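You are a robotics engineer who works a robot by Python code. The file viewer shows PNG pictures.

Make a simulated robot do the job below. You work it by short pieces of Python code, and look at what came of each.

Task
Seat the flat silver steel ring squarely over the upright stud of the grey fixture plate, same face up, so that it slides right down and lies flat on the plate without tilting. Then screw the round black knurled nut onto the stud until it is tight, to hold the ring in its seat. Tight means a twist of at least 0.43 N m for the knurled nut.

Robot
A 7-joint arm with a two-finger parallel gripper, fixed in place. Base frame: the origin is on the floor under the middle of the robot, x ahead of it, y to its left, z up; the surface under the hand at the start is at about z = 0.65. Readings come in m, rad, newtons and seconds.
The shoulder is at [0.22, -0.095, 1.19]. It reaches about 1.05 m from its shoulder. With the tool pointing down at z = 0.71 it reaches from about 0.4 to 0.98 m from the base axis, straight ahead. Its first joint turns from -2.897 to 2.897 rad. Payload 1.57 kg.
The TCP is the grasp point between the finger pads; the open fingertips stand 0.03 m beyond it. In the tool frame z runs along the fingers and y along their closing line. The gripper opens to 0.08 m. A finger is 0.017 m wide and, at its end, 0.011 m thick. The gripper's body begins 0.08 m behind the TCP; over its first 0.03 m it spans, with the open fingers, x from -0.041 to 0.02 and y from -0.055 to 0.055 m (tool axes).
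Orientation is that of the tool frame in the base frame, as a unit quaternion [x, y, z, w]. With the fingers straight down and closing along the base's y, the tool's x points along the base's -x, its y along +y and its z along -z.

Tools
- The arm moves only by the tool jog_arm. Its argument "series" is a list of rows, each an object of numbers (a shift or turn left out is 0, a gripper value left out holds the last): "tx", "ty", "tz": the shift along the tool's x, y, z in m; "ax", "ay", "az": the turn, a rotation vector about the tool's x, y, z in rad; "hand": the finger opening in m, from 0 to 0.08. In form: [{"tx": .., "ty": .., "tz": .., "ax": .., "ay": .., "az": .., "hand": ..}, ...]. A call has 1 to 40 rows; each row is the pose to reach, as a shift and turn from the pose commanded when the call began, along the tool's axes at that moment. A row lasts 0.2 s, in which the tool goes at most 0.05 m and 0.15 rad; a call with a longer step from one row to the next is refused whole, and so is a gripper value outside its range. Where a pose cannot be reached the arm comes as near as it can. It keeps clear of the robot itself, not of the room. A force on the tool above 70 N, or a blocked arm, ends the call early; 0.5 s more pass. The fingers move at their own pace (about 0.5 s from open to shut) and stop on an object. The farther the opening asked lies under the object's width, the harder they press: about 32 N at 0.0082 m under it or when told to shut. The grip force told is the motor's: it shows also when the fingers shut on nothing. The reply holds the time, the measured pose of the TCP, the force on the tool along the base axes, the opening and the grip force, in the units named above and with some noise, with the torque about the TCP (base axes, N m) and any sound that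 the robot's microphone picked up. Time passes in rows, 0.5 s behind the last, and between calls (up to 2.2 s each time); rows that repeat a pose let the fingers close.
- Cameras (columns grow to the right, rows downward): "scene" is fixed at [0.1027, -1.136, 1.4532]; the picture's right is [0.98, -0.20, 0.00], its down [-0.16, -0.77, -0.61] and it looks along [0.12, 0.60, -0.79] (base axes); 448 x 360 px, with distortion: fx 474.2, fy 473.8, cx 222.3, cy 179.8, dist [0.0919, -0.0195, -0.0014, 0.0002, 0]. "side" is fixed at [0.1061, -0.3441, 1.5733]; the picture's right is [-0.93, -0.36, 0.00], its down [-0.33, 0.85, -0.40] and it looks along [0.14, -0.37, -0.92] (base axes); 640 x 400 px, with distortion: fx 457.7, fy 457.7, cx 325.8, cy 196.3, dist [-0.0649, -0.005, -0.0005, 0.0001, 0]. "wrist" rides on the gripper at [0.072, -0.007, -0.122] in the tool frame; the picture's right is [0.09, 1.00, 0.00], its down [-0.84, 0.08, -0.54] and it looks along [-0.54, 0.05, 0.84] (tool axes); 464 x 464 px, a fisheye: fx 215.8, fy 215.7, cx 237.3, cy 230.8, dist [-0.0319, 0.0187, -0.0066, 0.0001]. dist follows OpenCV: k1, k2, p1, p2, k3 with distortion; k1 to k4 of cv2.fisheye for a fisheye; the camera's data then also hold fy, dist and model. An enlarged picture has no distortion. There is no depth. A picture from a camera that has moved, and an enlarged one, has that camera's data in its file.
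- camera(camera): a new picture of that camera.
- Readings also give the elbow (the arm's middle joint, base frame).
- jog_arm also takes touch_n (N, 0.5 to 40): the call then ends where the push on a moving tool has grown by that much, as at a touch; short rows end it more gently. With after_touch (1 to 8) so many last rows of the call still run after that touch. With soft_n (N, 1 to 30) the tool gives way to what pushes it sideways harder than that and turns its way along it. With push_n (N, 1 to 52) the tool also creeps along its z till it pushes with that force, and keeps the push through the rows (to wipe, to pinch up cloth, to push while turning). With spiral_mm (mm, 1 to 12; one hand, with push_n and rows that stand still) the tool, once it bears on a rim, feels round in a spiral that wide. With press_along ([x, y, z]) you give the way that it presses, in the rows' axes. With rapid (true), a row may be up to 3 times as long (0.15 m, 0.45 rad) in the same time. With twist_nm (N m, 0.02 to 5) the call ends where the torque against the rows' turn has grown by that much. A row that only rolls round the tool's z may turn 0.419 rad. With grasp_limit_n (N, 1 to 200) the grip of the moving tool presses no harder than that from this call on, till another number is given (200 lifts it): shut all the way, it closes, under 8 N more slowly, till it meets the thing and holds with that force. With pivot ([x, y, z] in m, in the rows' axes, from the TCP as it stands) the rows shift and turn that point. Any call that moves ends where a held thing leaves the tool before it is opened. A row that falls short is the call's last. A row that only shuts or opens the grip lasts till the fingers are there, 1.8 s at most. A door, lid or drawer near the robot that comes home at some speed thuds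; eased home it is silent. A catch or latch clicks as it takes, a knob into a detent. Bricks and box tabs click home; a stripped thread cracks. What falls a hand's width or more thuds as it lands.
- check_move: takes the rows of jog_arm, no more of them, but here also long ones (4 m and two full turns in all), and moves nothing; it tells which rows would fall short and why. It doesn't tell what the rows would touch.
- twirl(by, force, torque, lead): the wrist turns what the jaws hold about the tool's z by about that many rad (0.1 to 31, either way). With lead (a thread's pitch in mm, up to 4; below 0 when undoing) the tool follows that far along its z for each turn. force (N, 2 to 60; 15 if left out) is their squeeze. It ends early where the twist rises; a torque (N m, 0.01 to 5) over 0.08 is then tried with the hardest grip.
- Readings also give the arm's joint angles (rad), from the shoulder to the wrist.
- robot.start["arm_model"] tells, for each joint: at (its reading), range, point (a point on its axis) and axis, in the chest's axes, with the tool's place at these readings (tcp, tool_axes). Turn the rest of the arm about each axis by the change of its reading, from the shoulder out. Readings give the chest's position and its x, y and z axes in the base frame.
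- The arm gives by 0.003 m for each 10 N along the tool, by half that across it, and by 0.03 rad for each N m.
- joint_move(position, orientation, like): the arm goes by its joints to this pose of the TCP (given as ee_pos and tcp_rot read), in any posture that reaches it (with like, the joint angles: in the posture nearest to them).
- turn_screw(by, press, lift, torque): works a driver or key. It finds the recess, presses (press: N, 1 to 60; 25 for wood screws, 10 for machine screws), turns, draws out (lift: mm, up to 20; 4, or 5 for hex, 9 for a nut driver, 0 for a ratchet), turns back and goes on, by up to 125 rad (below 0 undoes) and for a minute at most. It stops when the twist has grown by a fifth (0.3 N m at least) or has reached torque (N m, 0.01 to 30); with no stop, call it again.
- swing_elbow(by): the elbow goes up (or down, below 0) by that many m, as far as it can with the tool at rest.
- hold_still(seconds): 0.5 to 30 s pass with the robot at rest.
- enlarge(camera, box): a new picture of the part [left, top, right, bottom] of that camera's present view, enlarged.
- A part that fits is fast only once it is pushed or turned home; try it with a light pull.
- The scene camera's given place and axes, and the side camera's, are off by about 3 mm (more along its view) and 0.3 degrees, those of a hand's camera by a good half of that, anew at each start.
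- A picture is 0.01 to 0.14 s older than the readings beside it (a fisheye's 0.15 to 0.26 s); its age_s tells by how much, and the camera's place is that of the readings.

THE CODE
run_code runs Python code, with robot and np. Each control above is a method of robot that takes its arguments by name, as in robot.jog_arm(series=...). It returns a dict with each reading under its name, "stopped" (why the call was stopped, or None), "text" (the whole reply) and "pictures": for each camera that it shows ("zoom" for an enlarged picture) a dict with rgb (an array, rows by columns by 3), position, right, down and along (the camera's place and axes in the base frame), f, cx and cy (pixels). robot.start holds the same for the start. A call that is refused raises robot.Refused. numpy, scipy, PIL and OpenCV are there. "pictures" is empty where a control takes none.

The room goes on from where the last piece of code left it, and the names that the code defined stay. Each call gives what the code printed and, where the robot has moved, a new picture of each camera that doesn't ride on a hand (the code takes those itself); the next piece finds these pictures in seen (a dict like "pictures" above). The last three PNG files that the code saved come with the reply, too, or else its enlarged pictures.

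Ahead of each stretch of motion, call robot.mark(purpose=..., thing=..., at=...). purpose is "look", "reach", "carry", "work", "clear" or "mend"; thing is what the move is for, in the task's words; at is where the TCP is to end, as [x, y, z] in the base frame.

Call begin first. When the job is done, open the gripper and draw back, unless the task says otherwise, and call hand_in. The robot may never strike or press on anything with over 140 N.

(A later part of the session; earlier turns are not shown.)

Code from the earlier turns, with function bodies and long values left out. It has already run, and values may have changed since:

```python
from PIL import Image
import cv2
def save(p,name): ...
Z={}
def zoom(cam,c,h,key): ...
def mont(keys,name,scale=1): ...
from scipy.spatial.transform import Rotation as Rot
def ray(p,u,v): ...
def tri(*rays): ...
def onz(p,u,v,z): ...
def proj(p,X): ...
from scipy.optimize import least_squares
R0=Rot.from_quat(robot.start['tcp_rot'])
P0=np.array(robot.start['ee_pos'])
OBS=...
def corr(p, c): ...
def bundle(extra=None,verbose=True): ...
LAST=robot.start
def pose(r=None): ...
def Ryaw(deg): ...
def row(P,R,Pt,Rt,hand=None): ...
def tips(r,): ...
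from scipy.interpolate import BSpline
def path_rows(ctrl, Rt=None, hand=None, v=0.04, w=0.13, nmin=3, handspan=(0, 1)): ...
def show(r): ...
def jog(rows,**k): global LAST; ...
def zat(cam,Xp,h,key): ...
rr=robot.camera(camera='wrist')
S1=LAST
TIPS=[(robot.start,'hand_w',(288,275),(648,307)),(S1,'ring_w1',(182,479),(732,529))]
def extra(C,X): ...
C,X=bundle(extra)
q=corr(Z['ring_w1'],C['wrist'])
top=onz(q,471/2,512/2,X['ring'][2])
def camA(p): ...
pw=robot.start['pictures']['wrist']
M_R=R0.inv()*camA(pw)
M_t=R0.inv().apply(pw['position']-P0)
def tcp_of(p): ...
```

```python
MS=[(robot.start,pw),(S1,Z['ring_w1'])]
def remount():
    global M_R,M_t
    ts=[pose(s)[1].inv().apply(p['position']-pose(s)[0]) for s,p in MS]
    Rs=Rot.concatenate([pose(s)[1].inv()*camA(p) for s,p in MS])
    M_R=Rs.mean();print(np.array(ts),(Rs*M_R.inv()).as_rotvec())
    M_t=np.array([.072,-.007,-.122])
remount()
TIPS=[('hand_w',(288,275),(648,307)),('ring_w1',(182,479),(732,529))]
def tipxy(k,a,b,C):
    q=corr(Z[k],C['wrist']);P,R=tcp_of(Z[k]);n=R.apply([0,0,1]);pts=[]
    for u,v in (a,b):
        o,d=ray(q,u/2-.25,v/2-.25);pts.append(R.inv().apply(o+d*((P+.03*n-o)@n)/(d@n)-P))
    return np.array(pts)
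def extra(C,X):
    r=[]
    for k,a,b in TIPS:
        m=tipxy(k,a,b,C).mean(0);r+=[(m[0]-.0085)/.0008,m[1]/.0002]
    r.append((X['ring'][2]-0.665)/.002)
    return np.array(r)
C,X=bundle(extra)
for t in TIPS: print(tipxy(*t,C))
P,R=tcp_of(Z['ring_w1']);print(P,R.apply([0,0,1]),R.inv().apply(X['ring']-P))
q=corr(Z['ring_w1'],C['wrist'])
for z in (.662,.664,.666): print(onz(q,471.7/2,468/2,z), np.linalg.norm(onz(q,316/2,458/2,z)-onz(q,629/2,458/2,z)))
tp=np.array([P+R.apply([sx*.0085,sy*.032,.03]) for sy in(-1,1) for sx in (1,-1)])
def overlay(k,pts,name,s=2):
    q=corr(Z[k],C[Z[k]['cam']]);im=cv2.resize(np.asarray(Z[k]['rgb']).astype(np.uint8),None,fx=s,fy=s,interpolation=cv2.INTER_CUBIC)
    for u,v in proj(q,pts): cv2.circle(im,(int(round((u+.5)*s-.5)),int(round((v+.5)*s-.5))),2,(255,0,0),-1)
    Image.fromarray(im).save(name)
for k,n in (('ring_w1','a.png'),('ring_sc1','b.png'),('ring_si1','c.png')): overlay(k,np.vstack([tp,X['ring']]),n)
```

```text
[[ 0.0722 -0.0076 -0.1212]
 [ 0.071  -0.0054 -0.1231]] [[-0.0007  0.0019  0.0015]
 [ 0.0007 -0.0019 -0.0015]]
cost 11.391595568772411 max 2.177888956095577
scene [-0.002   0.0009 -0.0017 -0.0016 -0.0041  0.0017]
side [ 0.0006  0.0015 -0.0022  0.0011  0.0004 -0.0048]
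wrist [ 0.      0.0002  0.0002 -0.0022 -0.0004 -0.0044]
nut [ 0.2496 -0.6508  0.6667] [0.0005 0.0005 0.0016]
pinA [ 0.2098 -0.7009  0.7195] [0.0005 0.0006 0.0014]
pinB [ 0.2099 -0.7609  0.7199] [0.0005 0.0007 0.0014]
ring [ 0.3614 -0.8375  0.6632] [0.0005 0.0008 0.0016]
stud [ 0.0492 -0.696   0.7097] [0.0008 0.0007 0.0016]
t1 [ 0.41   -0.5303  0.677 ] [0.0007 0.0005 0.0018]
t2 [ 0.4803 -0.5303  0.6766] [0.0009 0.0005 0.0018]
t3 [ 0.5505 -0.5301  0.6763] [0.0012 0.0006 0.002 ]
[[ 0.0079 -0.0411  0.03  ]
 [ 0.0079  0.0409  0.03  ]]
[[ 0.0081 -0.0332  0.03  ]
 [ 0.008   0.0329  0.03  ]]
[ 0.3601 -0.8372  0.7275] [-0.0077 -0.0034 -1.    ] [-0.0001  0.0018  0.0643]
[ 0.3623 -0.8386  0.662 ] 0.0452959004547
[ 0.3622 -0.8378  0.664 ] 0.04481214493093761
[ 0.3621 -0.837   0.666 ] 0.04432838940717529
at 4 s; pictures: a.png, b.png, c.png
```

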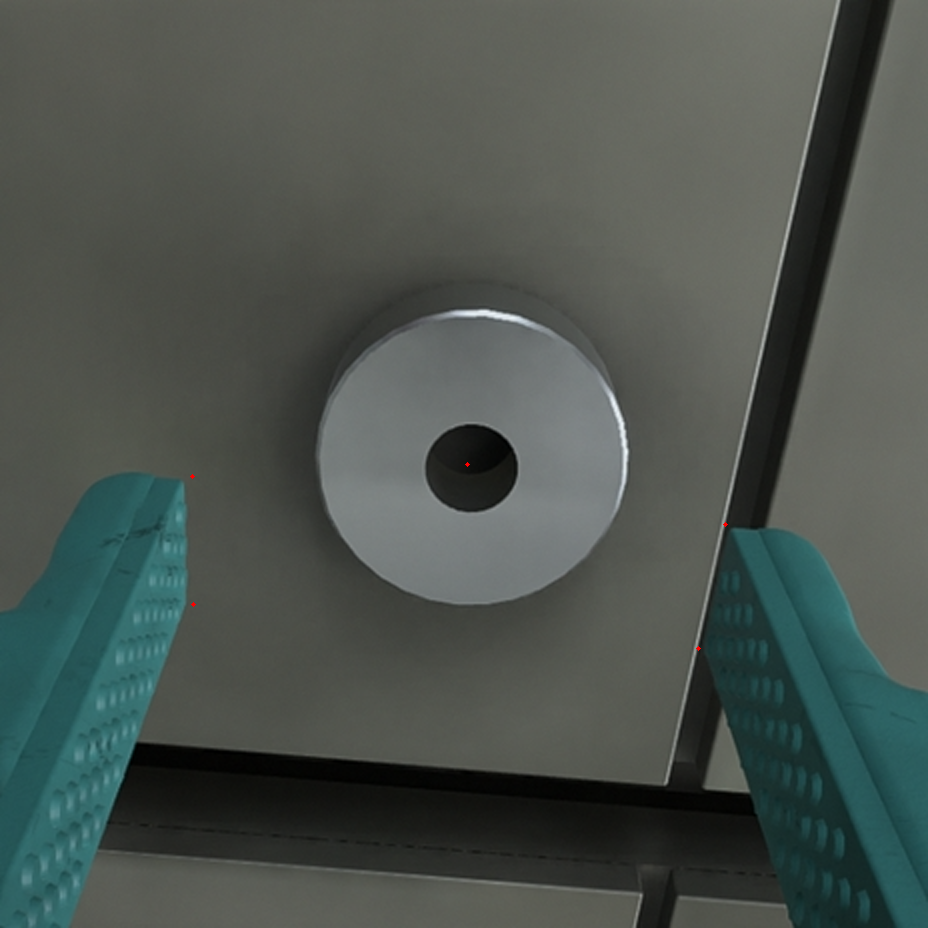

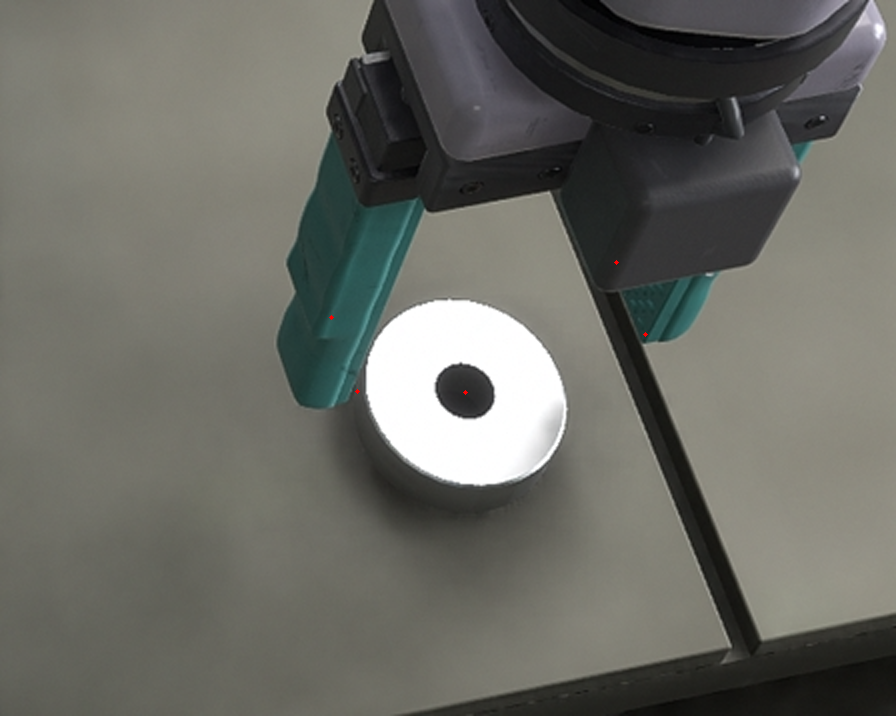

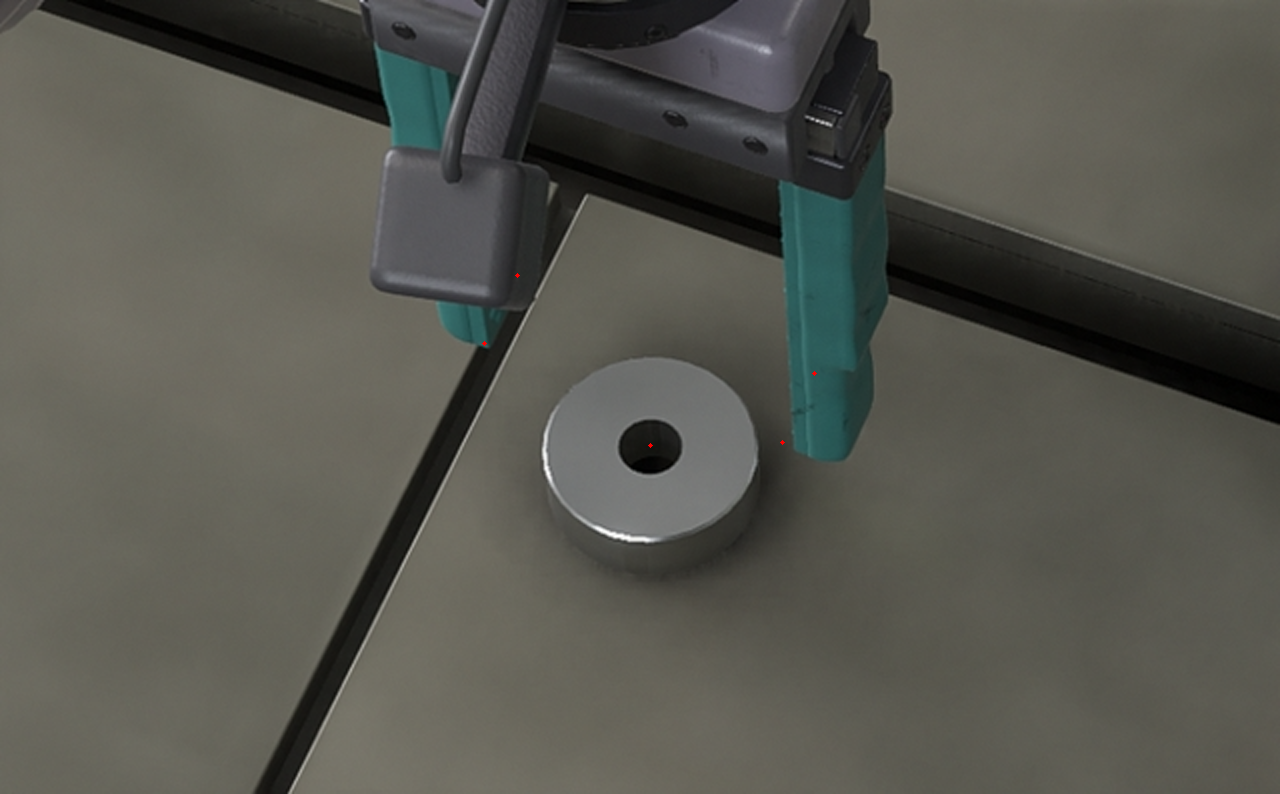

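```python
def pose(r=None):
    if r is not None: return np.array(r['ee_pos'],float),Rot.from_quat(r['tcp_rot'])
    return tcp_of(robot.camera(camera='wrist')['pictures']['wrist'])
def after(r):
    global LAST
    LAST=r;show(r);p=robot.camera(camera='wrist')['pictures']['wrist'];MS.append((r,p))
    P,R=tcp_of(p);print('   cam pose',P,R.apply([0,0,1]))
    for l in r['text'].split('\n'):
        if not l.startswith(('t:','ee_pos','tcp_rot','wrist_force','torque','opening','grasp_force','joint angles','elbow','chest')):print('   ',l)
    return r
def jog(rows,**k): return after(robot.jog_arm(series=rows,**k))
robot.mark(purpose='reach',thing='flat silver steel ring',at=[0.362,-0.837,0.684])
rows=path_rows([[.362,-.837,.684]],Ryaw(-90),nmin=6)
rows.append(dict(rows[-1],hand=0.03))
r=jog(rows)
zat('wrist',X['ring'],55,'ring_w3');zat('scene',X['ring'],35,'ring_sc3');zat('side',X['ring'],25,'ring_si3')
mont(['ring_w3'],'a.png',2);mont(['ring_sc3','ring_si3'],'b.png',1.5)
```

```text
t 6.6 P [ 0.3597 -0.8349  0.6825] z [ 0.0028  0.0085 -1.    ] yaw -90.2 F [0.2, 0.3, -0.1] T [0.01, 0.0, -0.02] open 0.0299 g 0.1 stop None q [1.258, 1.653, -0.414, 0.637, 0.243, 1.08, -0.283]
   cam pose [ 0.3607 -0.8359  0.6837] [ 0.0015  0.0081 -1.    ]
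    joints allow a turn about the tool's z of: [3.491, -2.967]
at 7 s; pictures: scene, side, a.png, b.png
```

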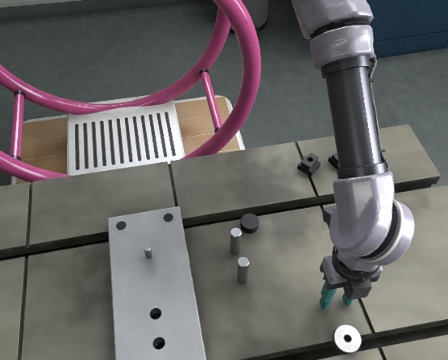

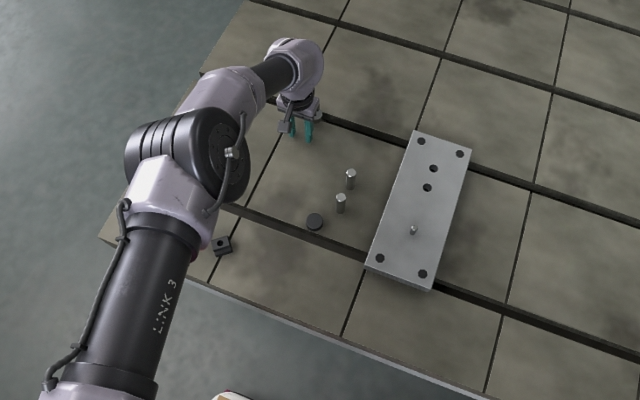

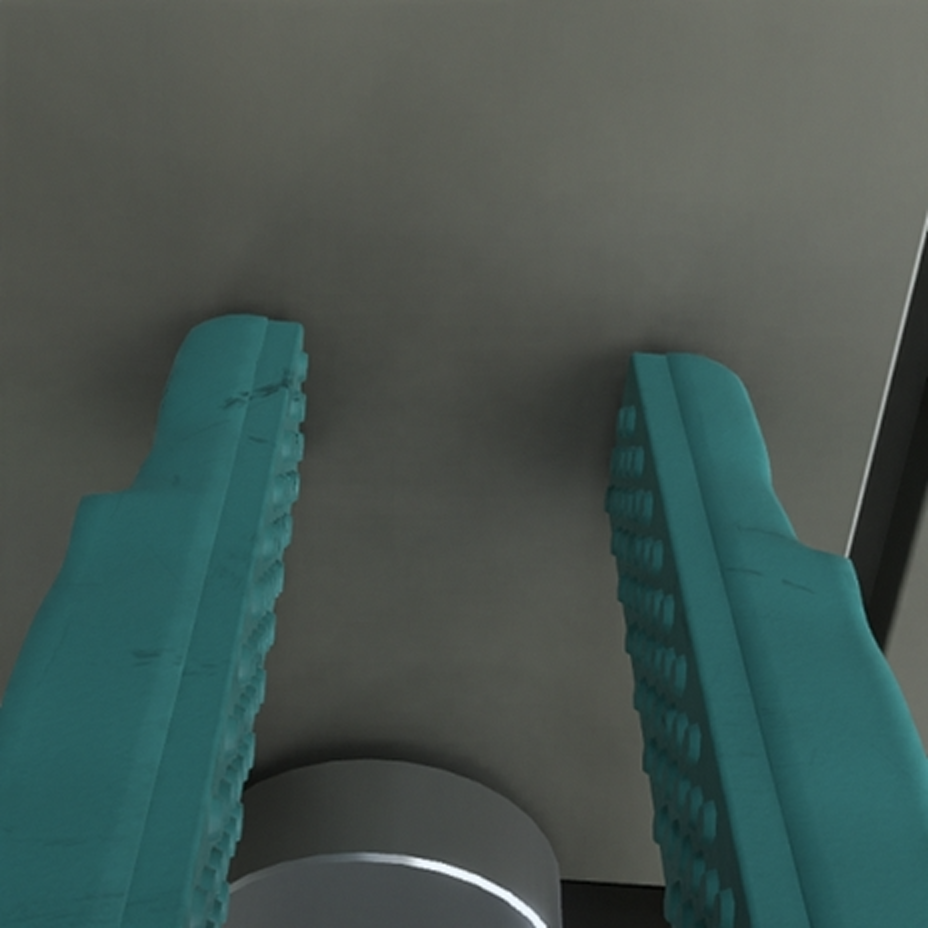

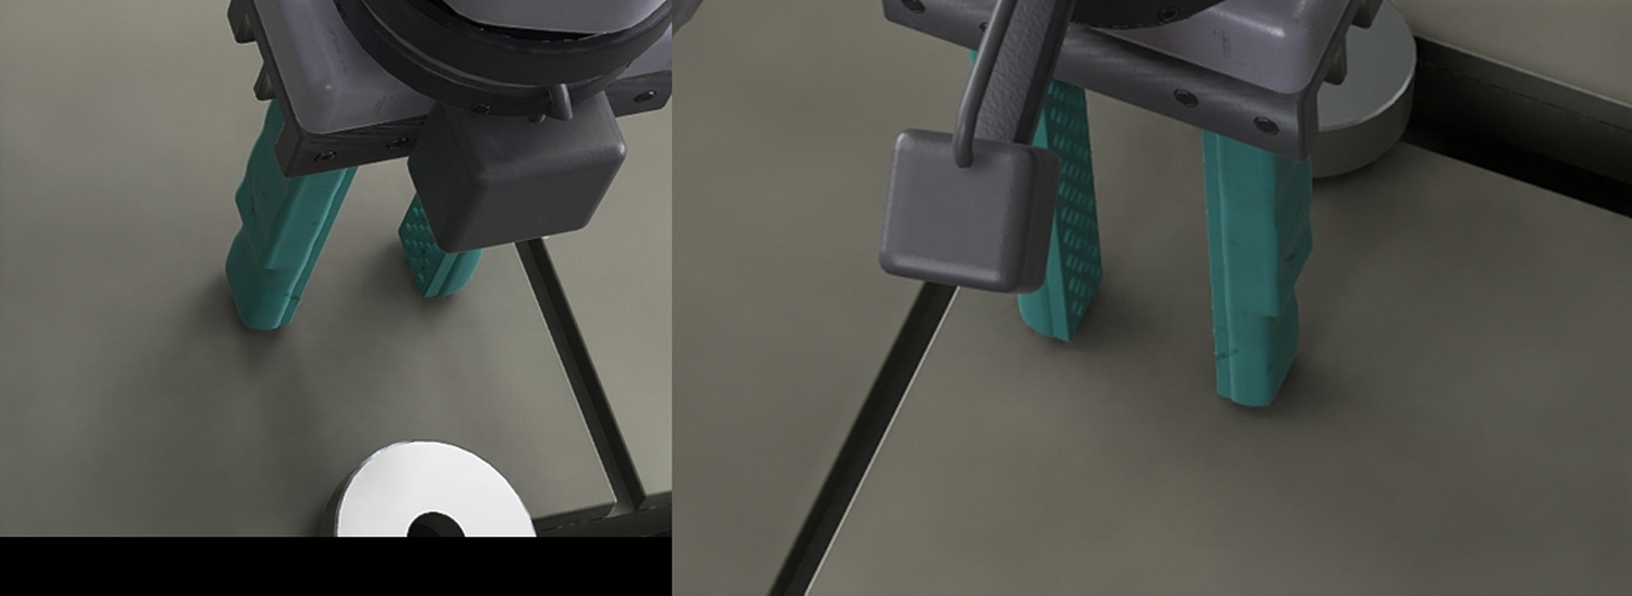

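```python
print(LAST['text'])
g=np.array([.36,-.895,.665])
zat('wrist',g,50,'ring_w4');zoom('scene',(347,335),25,'ring_sc4');Z['ring_sc4']['cam']='scene';zat('side',g,25,'ring_si4')
mont(['ring_w4'],'a.png',2);mont(['ring_sc4'],'b.png',2);mont(['ring_si4'],'c.png',2)
```

```text
t: 6.6
ee_pos: [0.3597, -0.8349, 0.6825]
tcp_rot: [0.709, 0.706, 0.004, -0.002]
wrist_force: [0.2, 0.3, -0.1]
torque: [0.01, 0.0, -0.02]
opening: 0.0299
grasp_force: 0.1
joint angles: [1.258, 1.653, -0.414, 0.637, 0.243, 1.08, -0.283]
elbow: [0.3377, -0.5108, 1.1178]
joints allow a turn about the tool's z of: [3.491, -2.967]
chest position: [0.221, -0.0013, 1.1903]
chest axes: [[1.0, 0.0, -0.0007], [0.0, 1.0, 0.0023], [0.0007, -0.0023, 1.0]]
at 7 s; pictures: a.png, b.png, c.png
```

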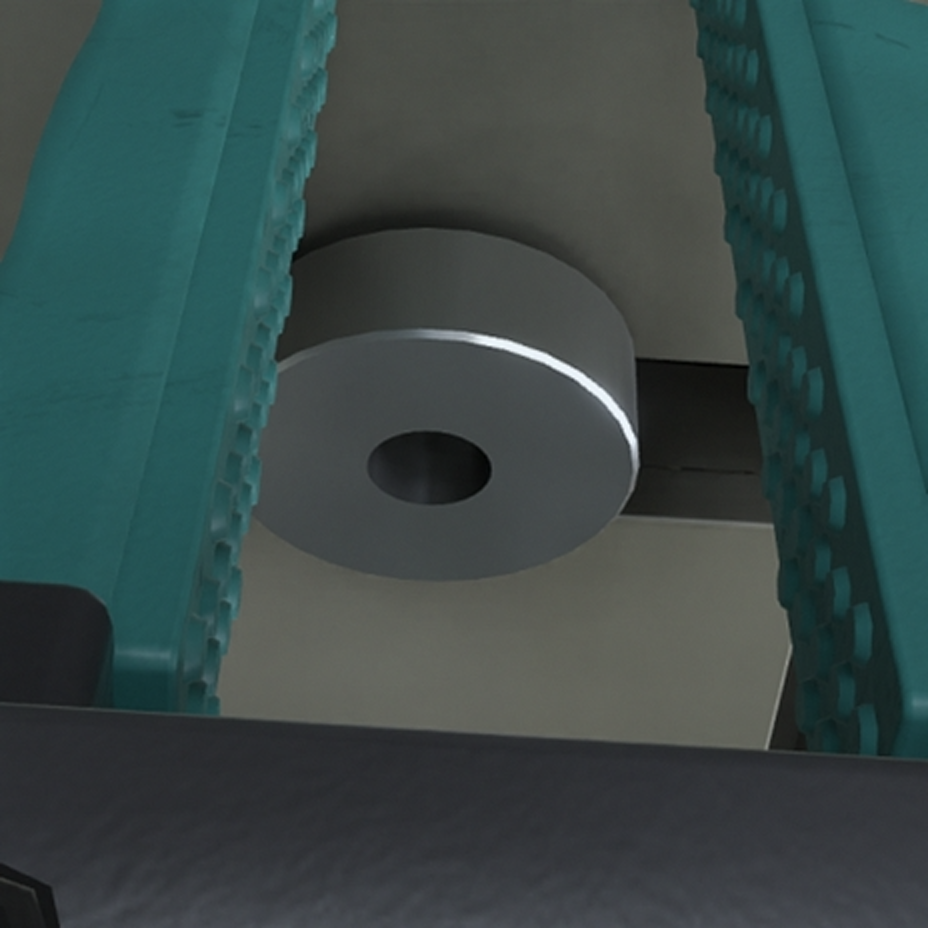

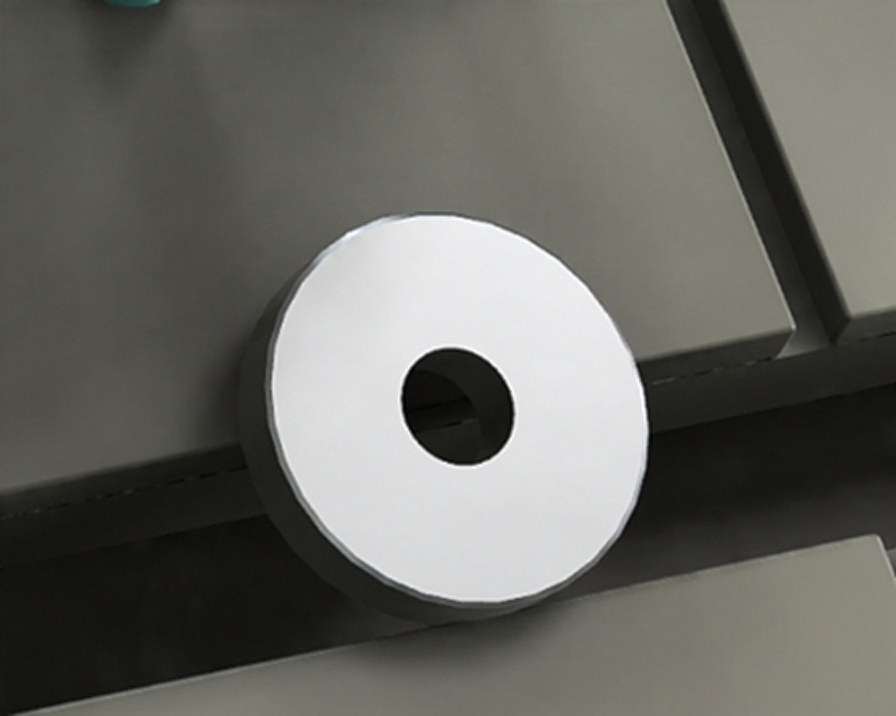

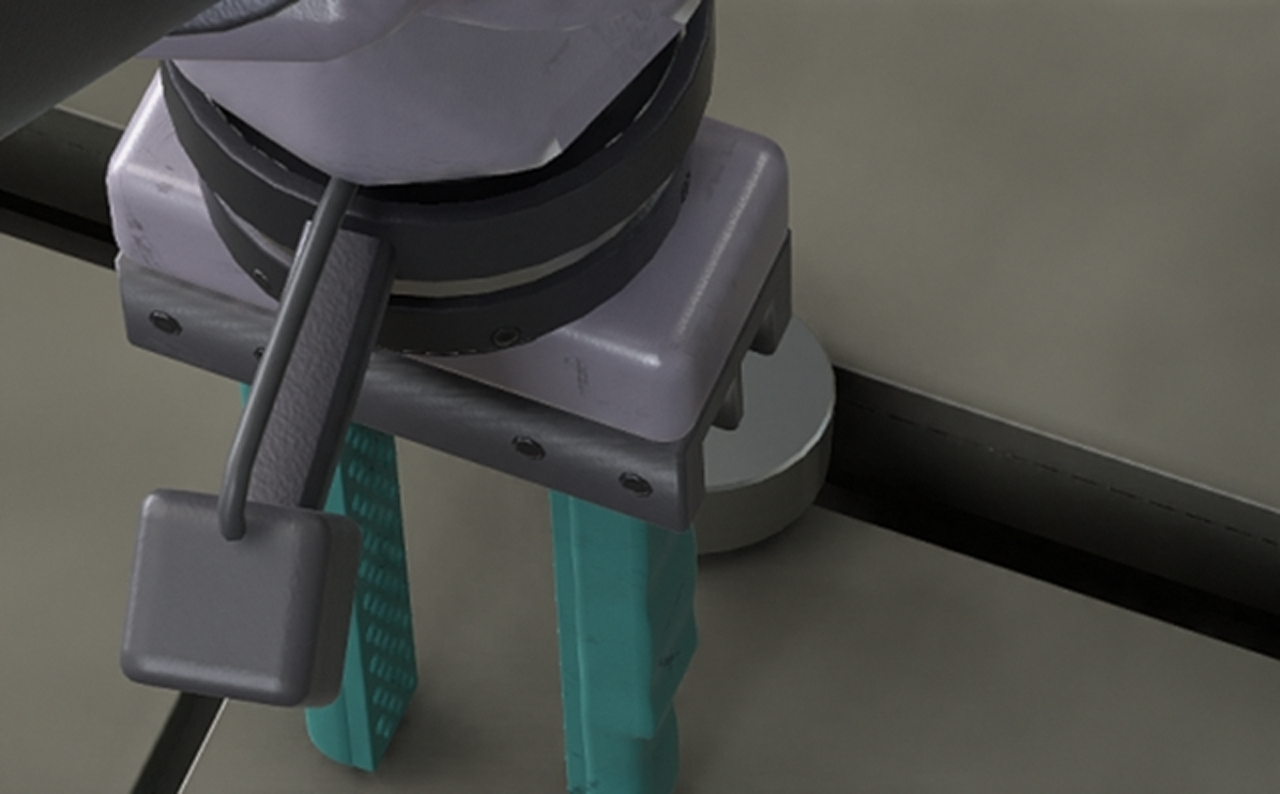

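```python
def cq(k): return corr(Z[k],C[Z[k]['cam']])
def r2(k,u,v,s=2): return ray(cq(k),(u+.5)/s-.5,(v+.5)/s-.5)
c,e=tri(r2('ring_w4',429.5,467.5),r2('ring_sc4',458,406.5));print(c,e)
E=[('ring_w4',[(367,466),(492,469),(429,431),(430,504)],'h'),
('ring_w4',[(415,333),(638,462),(430,580),(300,550),(570,550),(300,357),(560,368)],'o'),
('ring_sc4',[(401,400),(515,412),(450,347),(466,465)],'h'),
('ring_sc4',[(267,385),(649,430),(430,212),(480,605)],'o'),
('ring_si4',[(835,395),(720,486),(800,325),(810,452)],'o'),
('ring_w4',[(425,228),(320,247),(560,264)],'b'),('ring_si4',[(720,552),(790,525)],'b')]
def fitring(E,c0):
    def res(x):
        n=np.array([x[3],x[4],1]);n/=np.linalg.norm(n);out=[]
        for k,pts,t in E:
            cc=x[:3]-(n*x[7] if t=='b' else n*.0004 if t=='o' else 0)
            for u,v in pts:
                o,d=r2(k,u,v);p=o+d*((cc-o)@n)/(d@n);out.append(np.linalg.norm(p-cc)-(x[5] if t=='h' else x[6]))
        return np.array(out)*1000
    s=least_squares(res,np.r_[c0,0,0,.0065,.022,.015],x_scale=1e-3);print(s.x,s.fun.round(2));return s.x
rx=fitring(E,c)
for k,pts in (('ring_w4',[(640,359),(745,364),(630,516),(770,524)]),('ring_sc4',[(10,494),(780,331),(10,714),(870,535)])):
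    for u,v in pts: print(k,onz(cq(k),u/2,v/2,.65))
# same ring point in the earlier picture
print(r2('ring_w3',370,759)[1],r2('ring_w4',425,228)[1],r2('ring_w3',375,857)[1],r2('ring_w4',420,333)[1])
print(pose()[0])
```

```text
[ 0.3559 -0.9035  0.6624] [0.0004, 0.0004]
[ 0.3557 -0.9035  0.6629 -0.0122 -0.1996  0.0066  0.0222  0.0144] [-0.63  0.71  0.1   0.03 -0.04  0.61  0.35  0.22  0.05 -0.78  0.15  0.27
 -0.35 -0.13 -0.    0.06 -0.39 -0.45 -0.37  0.4  -0.09 -0.91  0.97 -0.13
 -0.39 -0.2   0.35  0.61]
ring_w4 [ 0.3789 -0.8973  0.65  ]
ring_w4 [ 0.3906 -0.897   0.65  ]
ring_w4 [ 0.3807 -0.9214  0.65  ]
ring_w4 [ 0.3974 -0.9212  0.65  ]
ring_sc4 [ 0.3049 -0.8992  0.65  ]
ring_sc4 [ 0.3999 -0.8988  0.65  ]
ring_sc4 [ 0.297  -0.9232  0.65  ]
ring_sc4 [ 0.401  -0.9235  0.65  ]
[ 0.0025 -0.5964 -0.8027] [ 0.     -0.5968 -0.8024] [ 0.0097 -0.641  -0.7675] [ 0.0016 -0.6412 -0.7674]
[ 0.3607 -0.8359  0.6837]
at 7 s; pictures: none, as the robot has not moved
```

```python
def Rtilt(t,yaw=-90): return Rot.from_euler('x',-t,degrees=True)*Ryaw(yaw)
P,R=pose()
for t in (0,5,8,10,12,15):
    Rt=Rtilt(t);z=Rt.apply([0,0,1]);tip=np.array([.356,-.905,.6545])
    r=robot.check_move(series=[row(P,R,tip-.055*z,Rt),row(P,R,tip-.03*z,Rt),row(P,R,[.05,-.685,.76],Rtilt(t+11)),row(P,R,[.05,-.685,.71],Rtilt(t+11))]);print(t,z,r['text'])
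```

```text
0 [ 0.  0. -1.] would fall short: row 1, 2 (row 1: the arm is stretched; short by 0.044 m and 0.0 rad; another posture of the arm reaches the last pose)
5 [ 0.     -0.0872 -0.9962] would fall short: row 1, 2 (row 1: the arm is stretched; short by 0.022 m and 0.035 rad; another posture of the arm reaches the last pose)
8 [ 0.     -0.1392 -0.9903] would fall short: row 2 (row 2: the arm is stretched; short by 0.016 m and 0.0 rad; another posture of the arm reaches the last pose)
10 [ 0.     -0.1736 -0.9848] every row is in reach
12 [ 0.     -0.2079 -0.9781] every row is in reach
15 [ 0.     -0.2588 -0.9659] every row is in reach
at 7 s; pictures: scene, side
```

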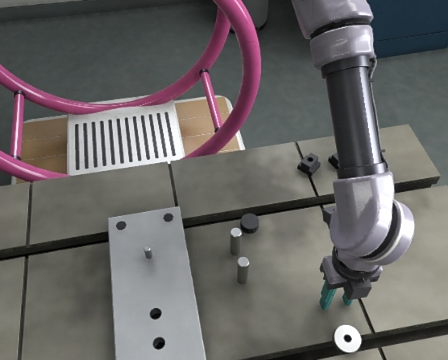

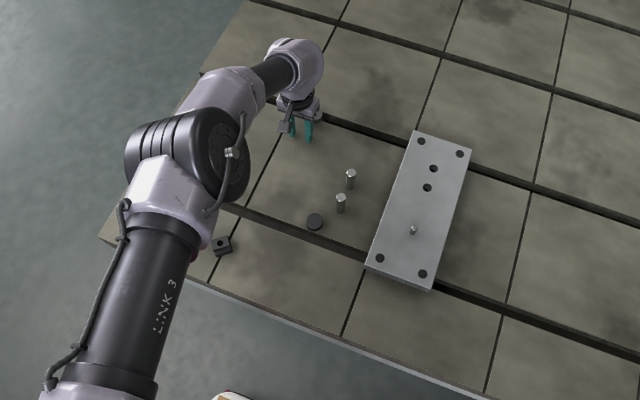

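```python
Rg=Rtilt(14);zg=Rg.apply([0,0,1]);tipg=np.array([.356,-.9045,.6545])
robot.mark(purpose='mend',thing='flat silver steel ring',at=list(tipg-.03*zg))
r=jog(path_rows([[.360,-.838,.715],tipg-.068*zg,tipg-.045*zg],Rg,hand=0.060,v=0.02,nmin=8))
g=rx[:3]
zat('wrist',g,50,'ring_w5');zoom('scene',(347,330),30,'ring_sc5');Z['ring_sc5']['cam']='scene';zat('side',g,25,'ring_si5')
P,R=pose();tp=np.array([P+R.apply([sx*.008,sy*.031,.03]) for sy in(-1,1) for sx in (1,-1)])
for k,n in (('ring_w5','a.png'),('ring_sc5','b.png'),('ring_si5','c.png')): overlay(k,np.vstack([tp,g]),n)
```

```text
t 8.6 P [ 0.356  -0.8923  0.6962] z [ 0.0033 -0.2429 -0.97  ] yaw -90.4 F [0.5, -0.8, 0.0] T [0.02, 0.02, -0.02] open 0.0601 g 0.2 stop None q [1.26, 1.628, -0.407, 0.675, 0.337, 0.766, -0.209]
   cam pose [ 0.3565 -0.8924  0.6969] [ 0.0026 -0.2434 -0.9699]
    joints allow a turn about the tool's z of: [3.491, -3.142]
at 9 s; pictures: scene, side, a.png, b.png, c.png
```

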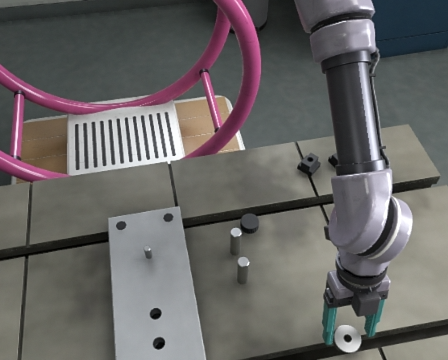

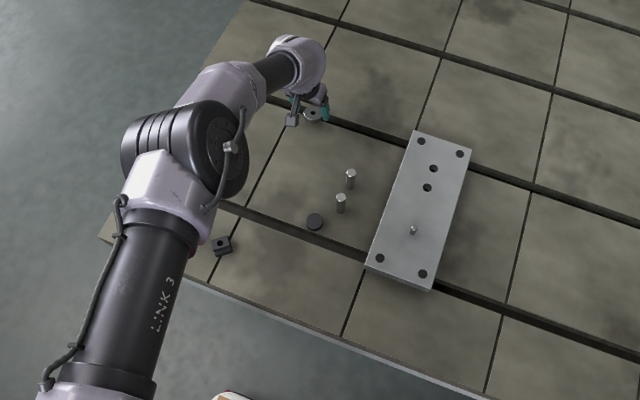

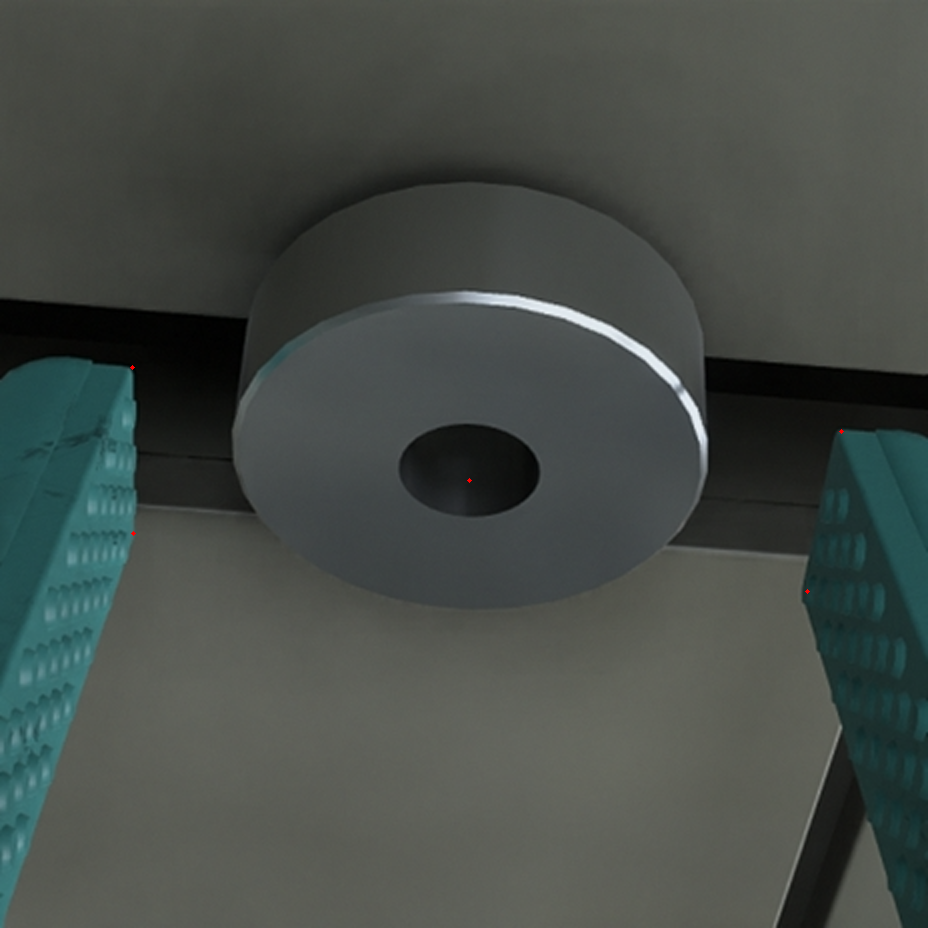

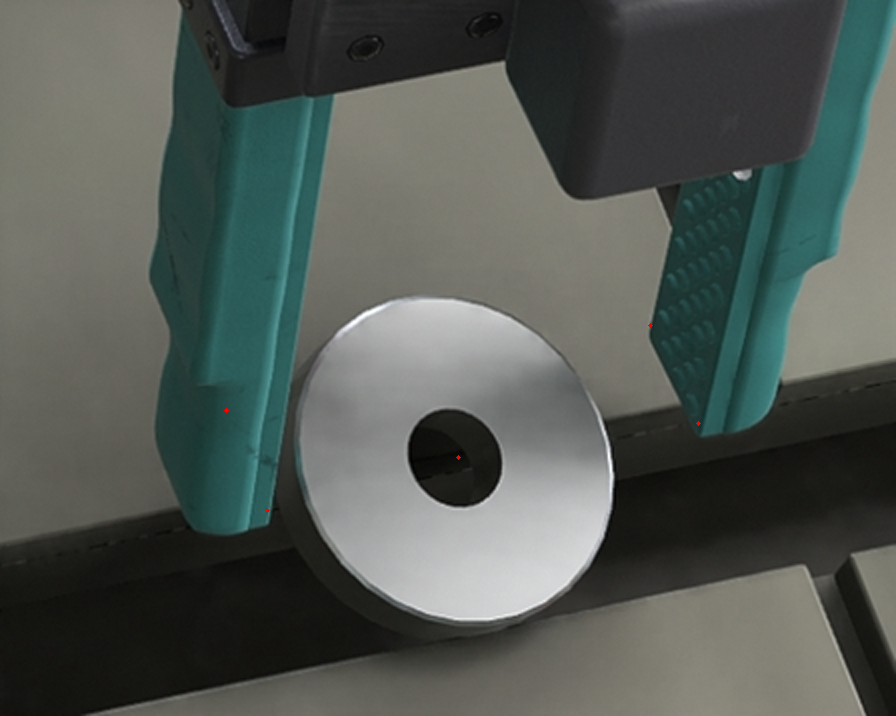

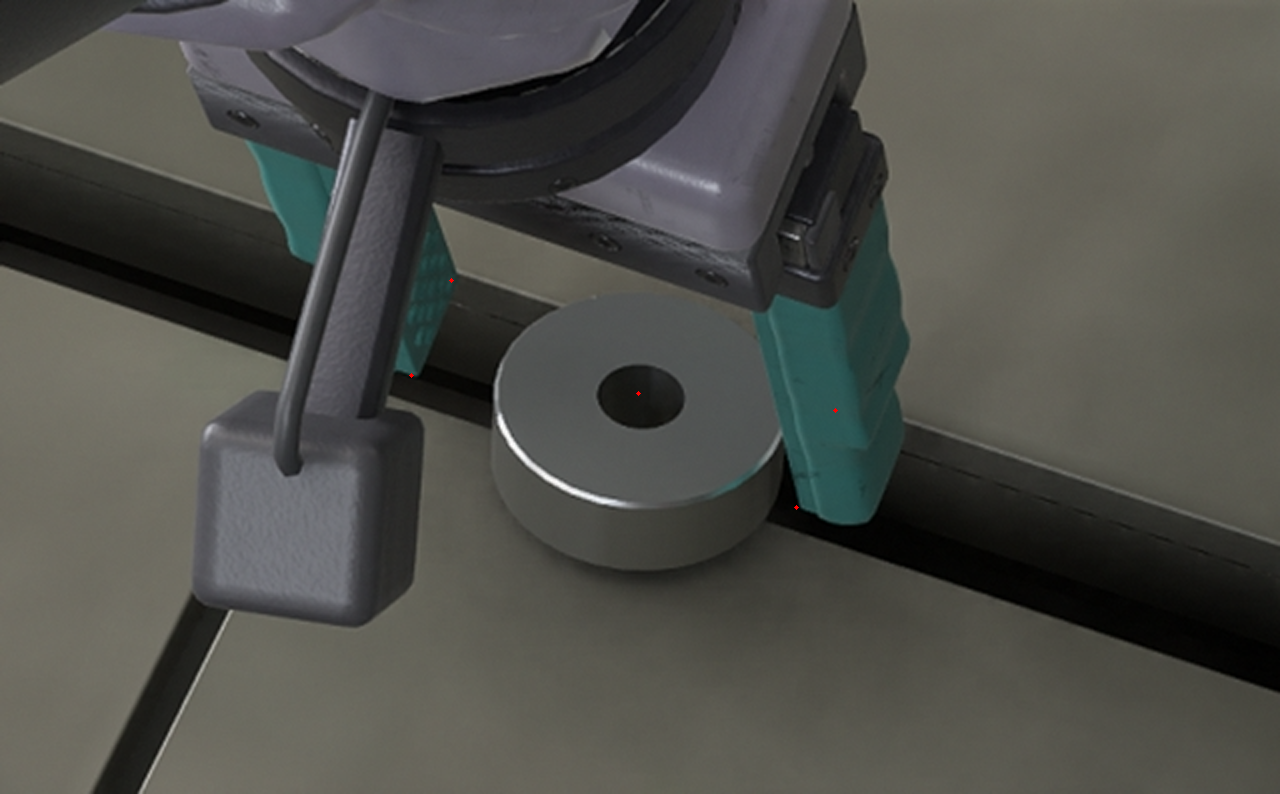

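```python
a,e1=tri(r2('ring_sc5',651,335),r2('ring_si5',415,376),r2('ring_w5',838,430))
b,e2=tri(r2('ring_sc5',699,437),r2('ring_si5',456,281),r2('ring_w5',803,597))
c,e3=tri(r2('ring_sc5',455,457.5),r2('ring_si5',641,396.5),r2('ring_w5',469.5,470))
print(a,e1,b,e2,c,e3);print(tp)
E5=[('ring_w5',[(399,467),(540,472),(468,423),(471,517)],'h'),
('ring_w5',[(470,293),(233,438),(709,455),(472,609),(330,580),(620,578),(320,325),(620,331)],'o'),
('ring_sc5',[(407,452),(503,462),(449,408),(462,507)],'h'),
('ring_sc5',[(295,440),(614,478),(432,295),(475,624)],'o'),
('ring_si5',[(494,392),(645,507),(630,293),(550,484),(740,478)],'o'),
('ring_w5',[(470,182),(330,211),(620,221)],'b'),('ring_si5',[(640,570),(540,541),(740,538)],'b')]
rx=fitring(E5,c)
print(onz(cq('ring_si5'),900/2,566/2,.65),onz(cq('ring_sc5'),850/2,368/2,.65),onz(cq('ring_w5'),800/2,365/2,.65))
print(onz(cq('ring_si5'),900/2,566/2,.648),onz(cq('ring_sc5'),850/2,368/2,.648),onz(cq('ring_w5'),800/2,365/2,.648))
```

```text
[ 0.3876 -0.893   0.6646] [0.0001, 0.0001, 0.0001] [ 0.3874 -0.909   0.6686] [0.0001, 0.0005, 0.0005] [ 0.3555 -0.9033  0.662 ] [0.0001, 0.0004, 0.0003]
[[ 0.3256 -0.8917  0.6658]
 [ 0.3255 -0.9073  0.6696]
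 [ 0.3876 -0.8921  0.666 ]
 [ 0.3875 -0.9076  0.6699]]
[ 0.3556 -0.9032  0.6621  0.0216 -0.1785  0.0066  0.022   0.014 ] [-0.09 -0.04  0.12 -0.12  0.14 -0.1   0.14 -0.22  0.2   0.17  0.2   0.08
  0.15  0.01 -0.04  0.03  0.27  0.2  -0.   -0.05 -0.41 -0.26  0.05 -0.18
 -0.25  0.06  0.45  0.21 -0.19 -0.21 -0.3 ]
[ 0.3109 -0.8973  0.65  ] [ 0.4189 -0.8987  0.65  ] [ 0.3866 -0.8968  0.65  ]
[ 0.3113 -0.8985  0.648 ] [ 0.4197 -0.8981  0.648 ] [ 0.3871 -0.8982  0.648 ]
at 9 s; pictures: none, as the robot has not moved
```

```python
P,R=pose();Pg=P+[-.0008,-.0035,-.014]
robot.mark(purpose='mend',thing='flat silver steel ring',at=list(Pg))
r=jog(path_rows([Pg],Rg,hand=0.055,nmin=4))
P,R=pose();err=P+R.apply([0,0,.03])-(Pg+.03*zg);print('err',err)
if np.linalg.norm(err)<0.002:
    r=jog([dict(hand=0.0)],grasp_limit_n=7)
zat('wrist',g,50,'ring_w6');zoom('scene',(347,330),30,'ring_sc6');Z['ring_sc6']['cam']='scene';zat('side',g,25,'ring_si6')
for k,n in (('ring_w6','a.png'),('ring_sc6','b.png'),('ring_si6','c.png')): mont([k],n,2)
```

```text
t 9.9 P [ 0.3537 -0.8976  0.6835] z [ 0.0016 -0.2456 -0.9694] yaw -89.9 F [-0.3, -1.1, 0.0] T [0.0, -0.05, 0.02] open 0.0551 g 0.1 stop None q [1.274, 1.682, -0.421, 0.586, 0.323, 0.794, -0.197]
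   cam pose [ 0.3556 -0.8971  0.6837] [ 0.0005 -0.2471 -0.969 ]
    joints allow a turn about the tool's z of: [3.316, -3.142]
err [-0.     -0.0014  0.0008]
t 11.3 P [ 0.3545 -0.8965  0.6819] z [-0.0028 -0.2387 -0.9711] yaw -90.0 F [0.3, 0.2, 0.0] T [0.0, -0.04, -0.02] open 0.0428 g 9.7 stop None q [1.274, 1.689, -0.428, 0.569, 0.316, 0.812, -0.192]
   cam pose [ 0.3561 -0.8988  0.6836] [-0.0021 -0.2448 -0.9696]
    mean force: [0.01, -0.03, -0.09]
    joints allow a turn about the tool's z of: [3.316, -3.142]
at 11 s; pictures: scene, side, a.png, b.png, c.png
```

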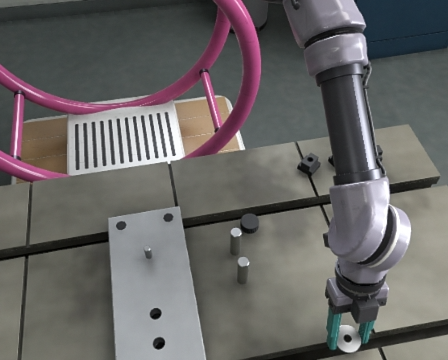

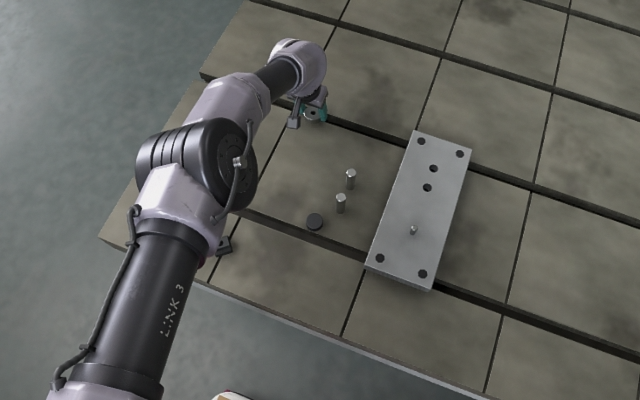

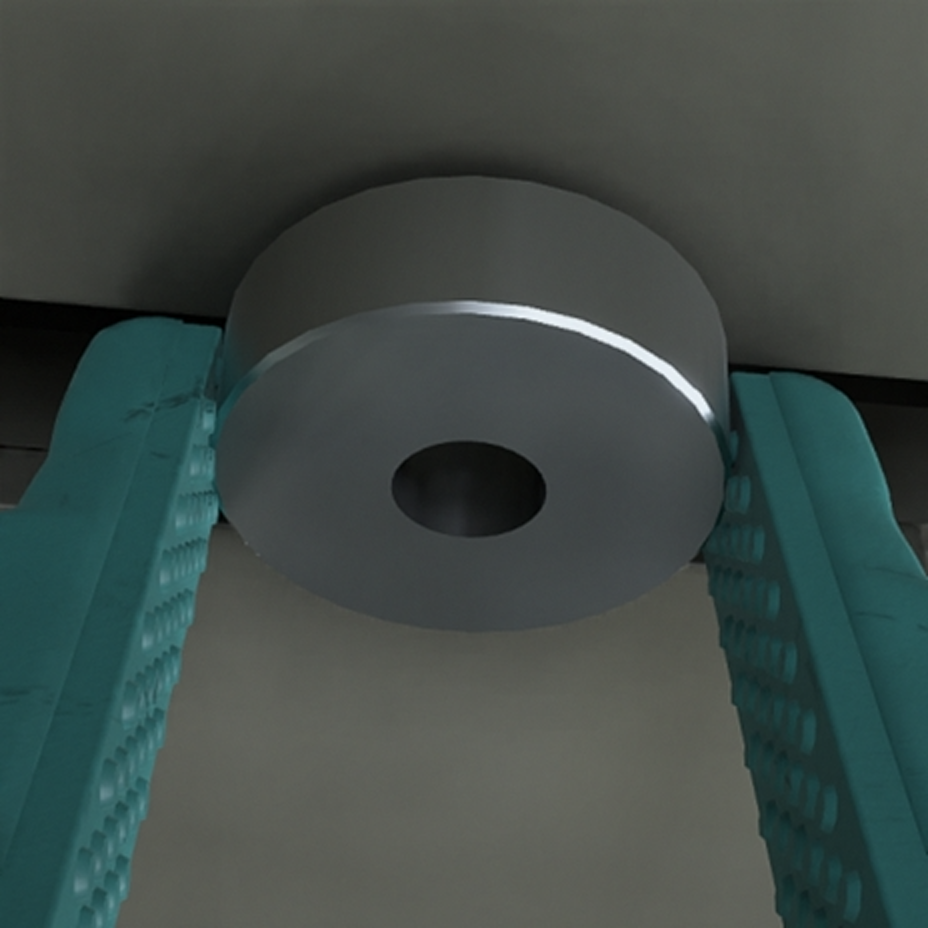

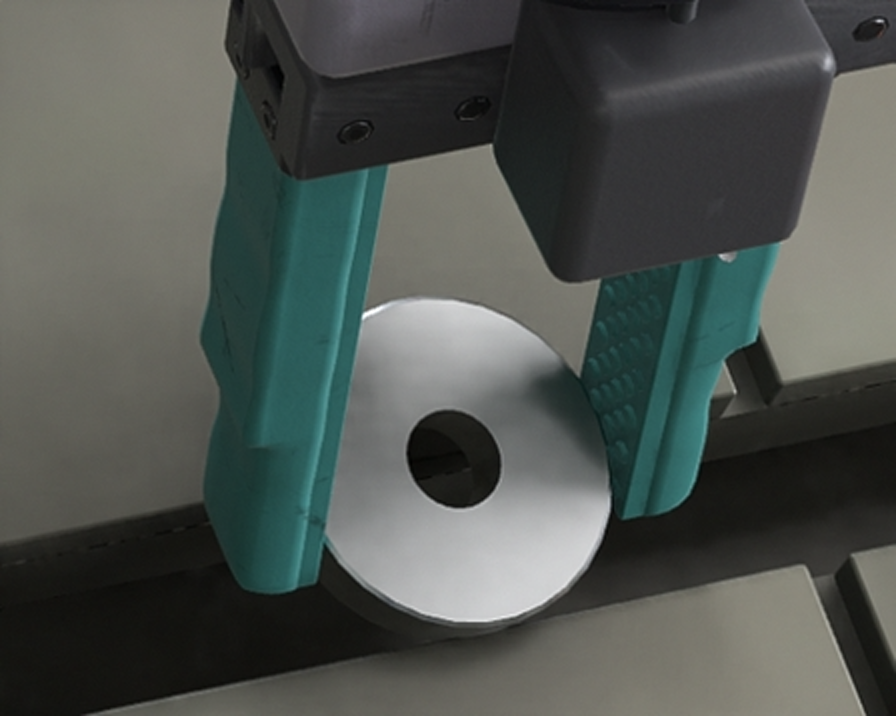

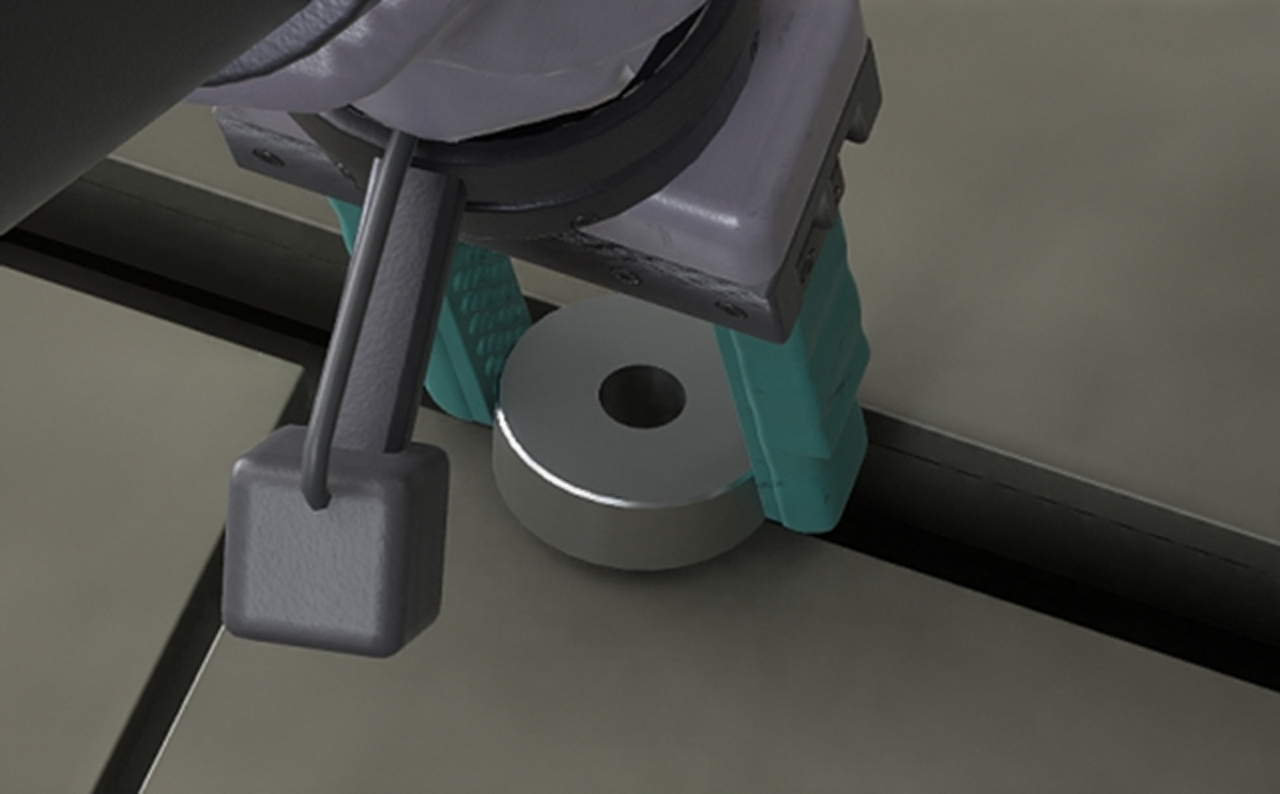

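```python
P,R=pose()
robot.mark(purpose='carry',thing='flat silver steel ring',at=list(P+[0,.008,.03]))
r=jog(path_rows([P+[0,.0,.015],P+[-.002,.008,.03]],Rtilt(16),hand=0.0,nmin=6),grasp_limit_n=16)
def ringc():
    P,R=pose();return P+R.apply([0,0,.021])
def look3(tag,g,hw=50,hs=30,hi=25):
    zat('wrist',g,hw,'w'+tag);zat('scene',g,hs,'sc'+tag);zat('side',g,hi,'si'+tag)
    for k,n in (('w','a.png'),('sc','b.png'),('si','c.png')): mont([k+tag],n,2)
look3('7',ringc())
```

```text
t 12.8 P [ 0.3534 -0.8888  0.7105] z [ 0.0002 -0.269  -0.9631] yaw -89.9 F [-0.6, 0.3, -1.3] T [-0.01, 0.02, 0.01] open 0.0424 g 16.0 stop None q [1.246, 1.552, -0.375, 0.817, 0.365, 0.658, -0.227]
   cam pose [ 0.3544 -0.8881  0.7116] [ 0.0006 -0.2743 -0.9616]
    joints allow a turn about the tool's z of: [3.491, -3.316]
at 13 s; pictures: scene, side, a.png, b.png, c.png
```

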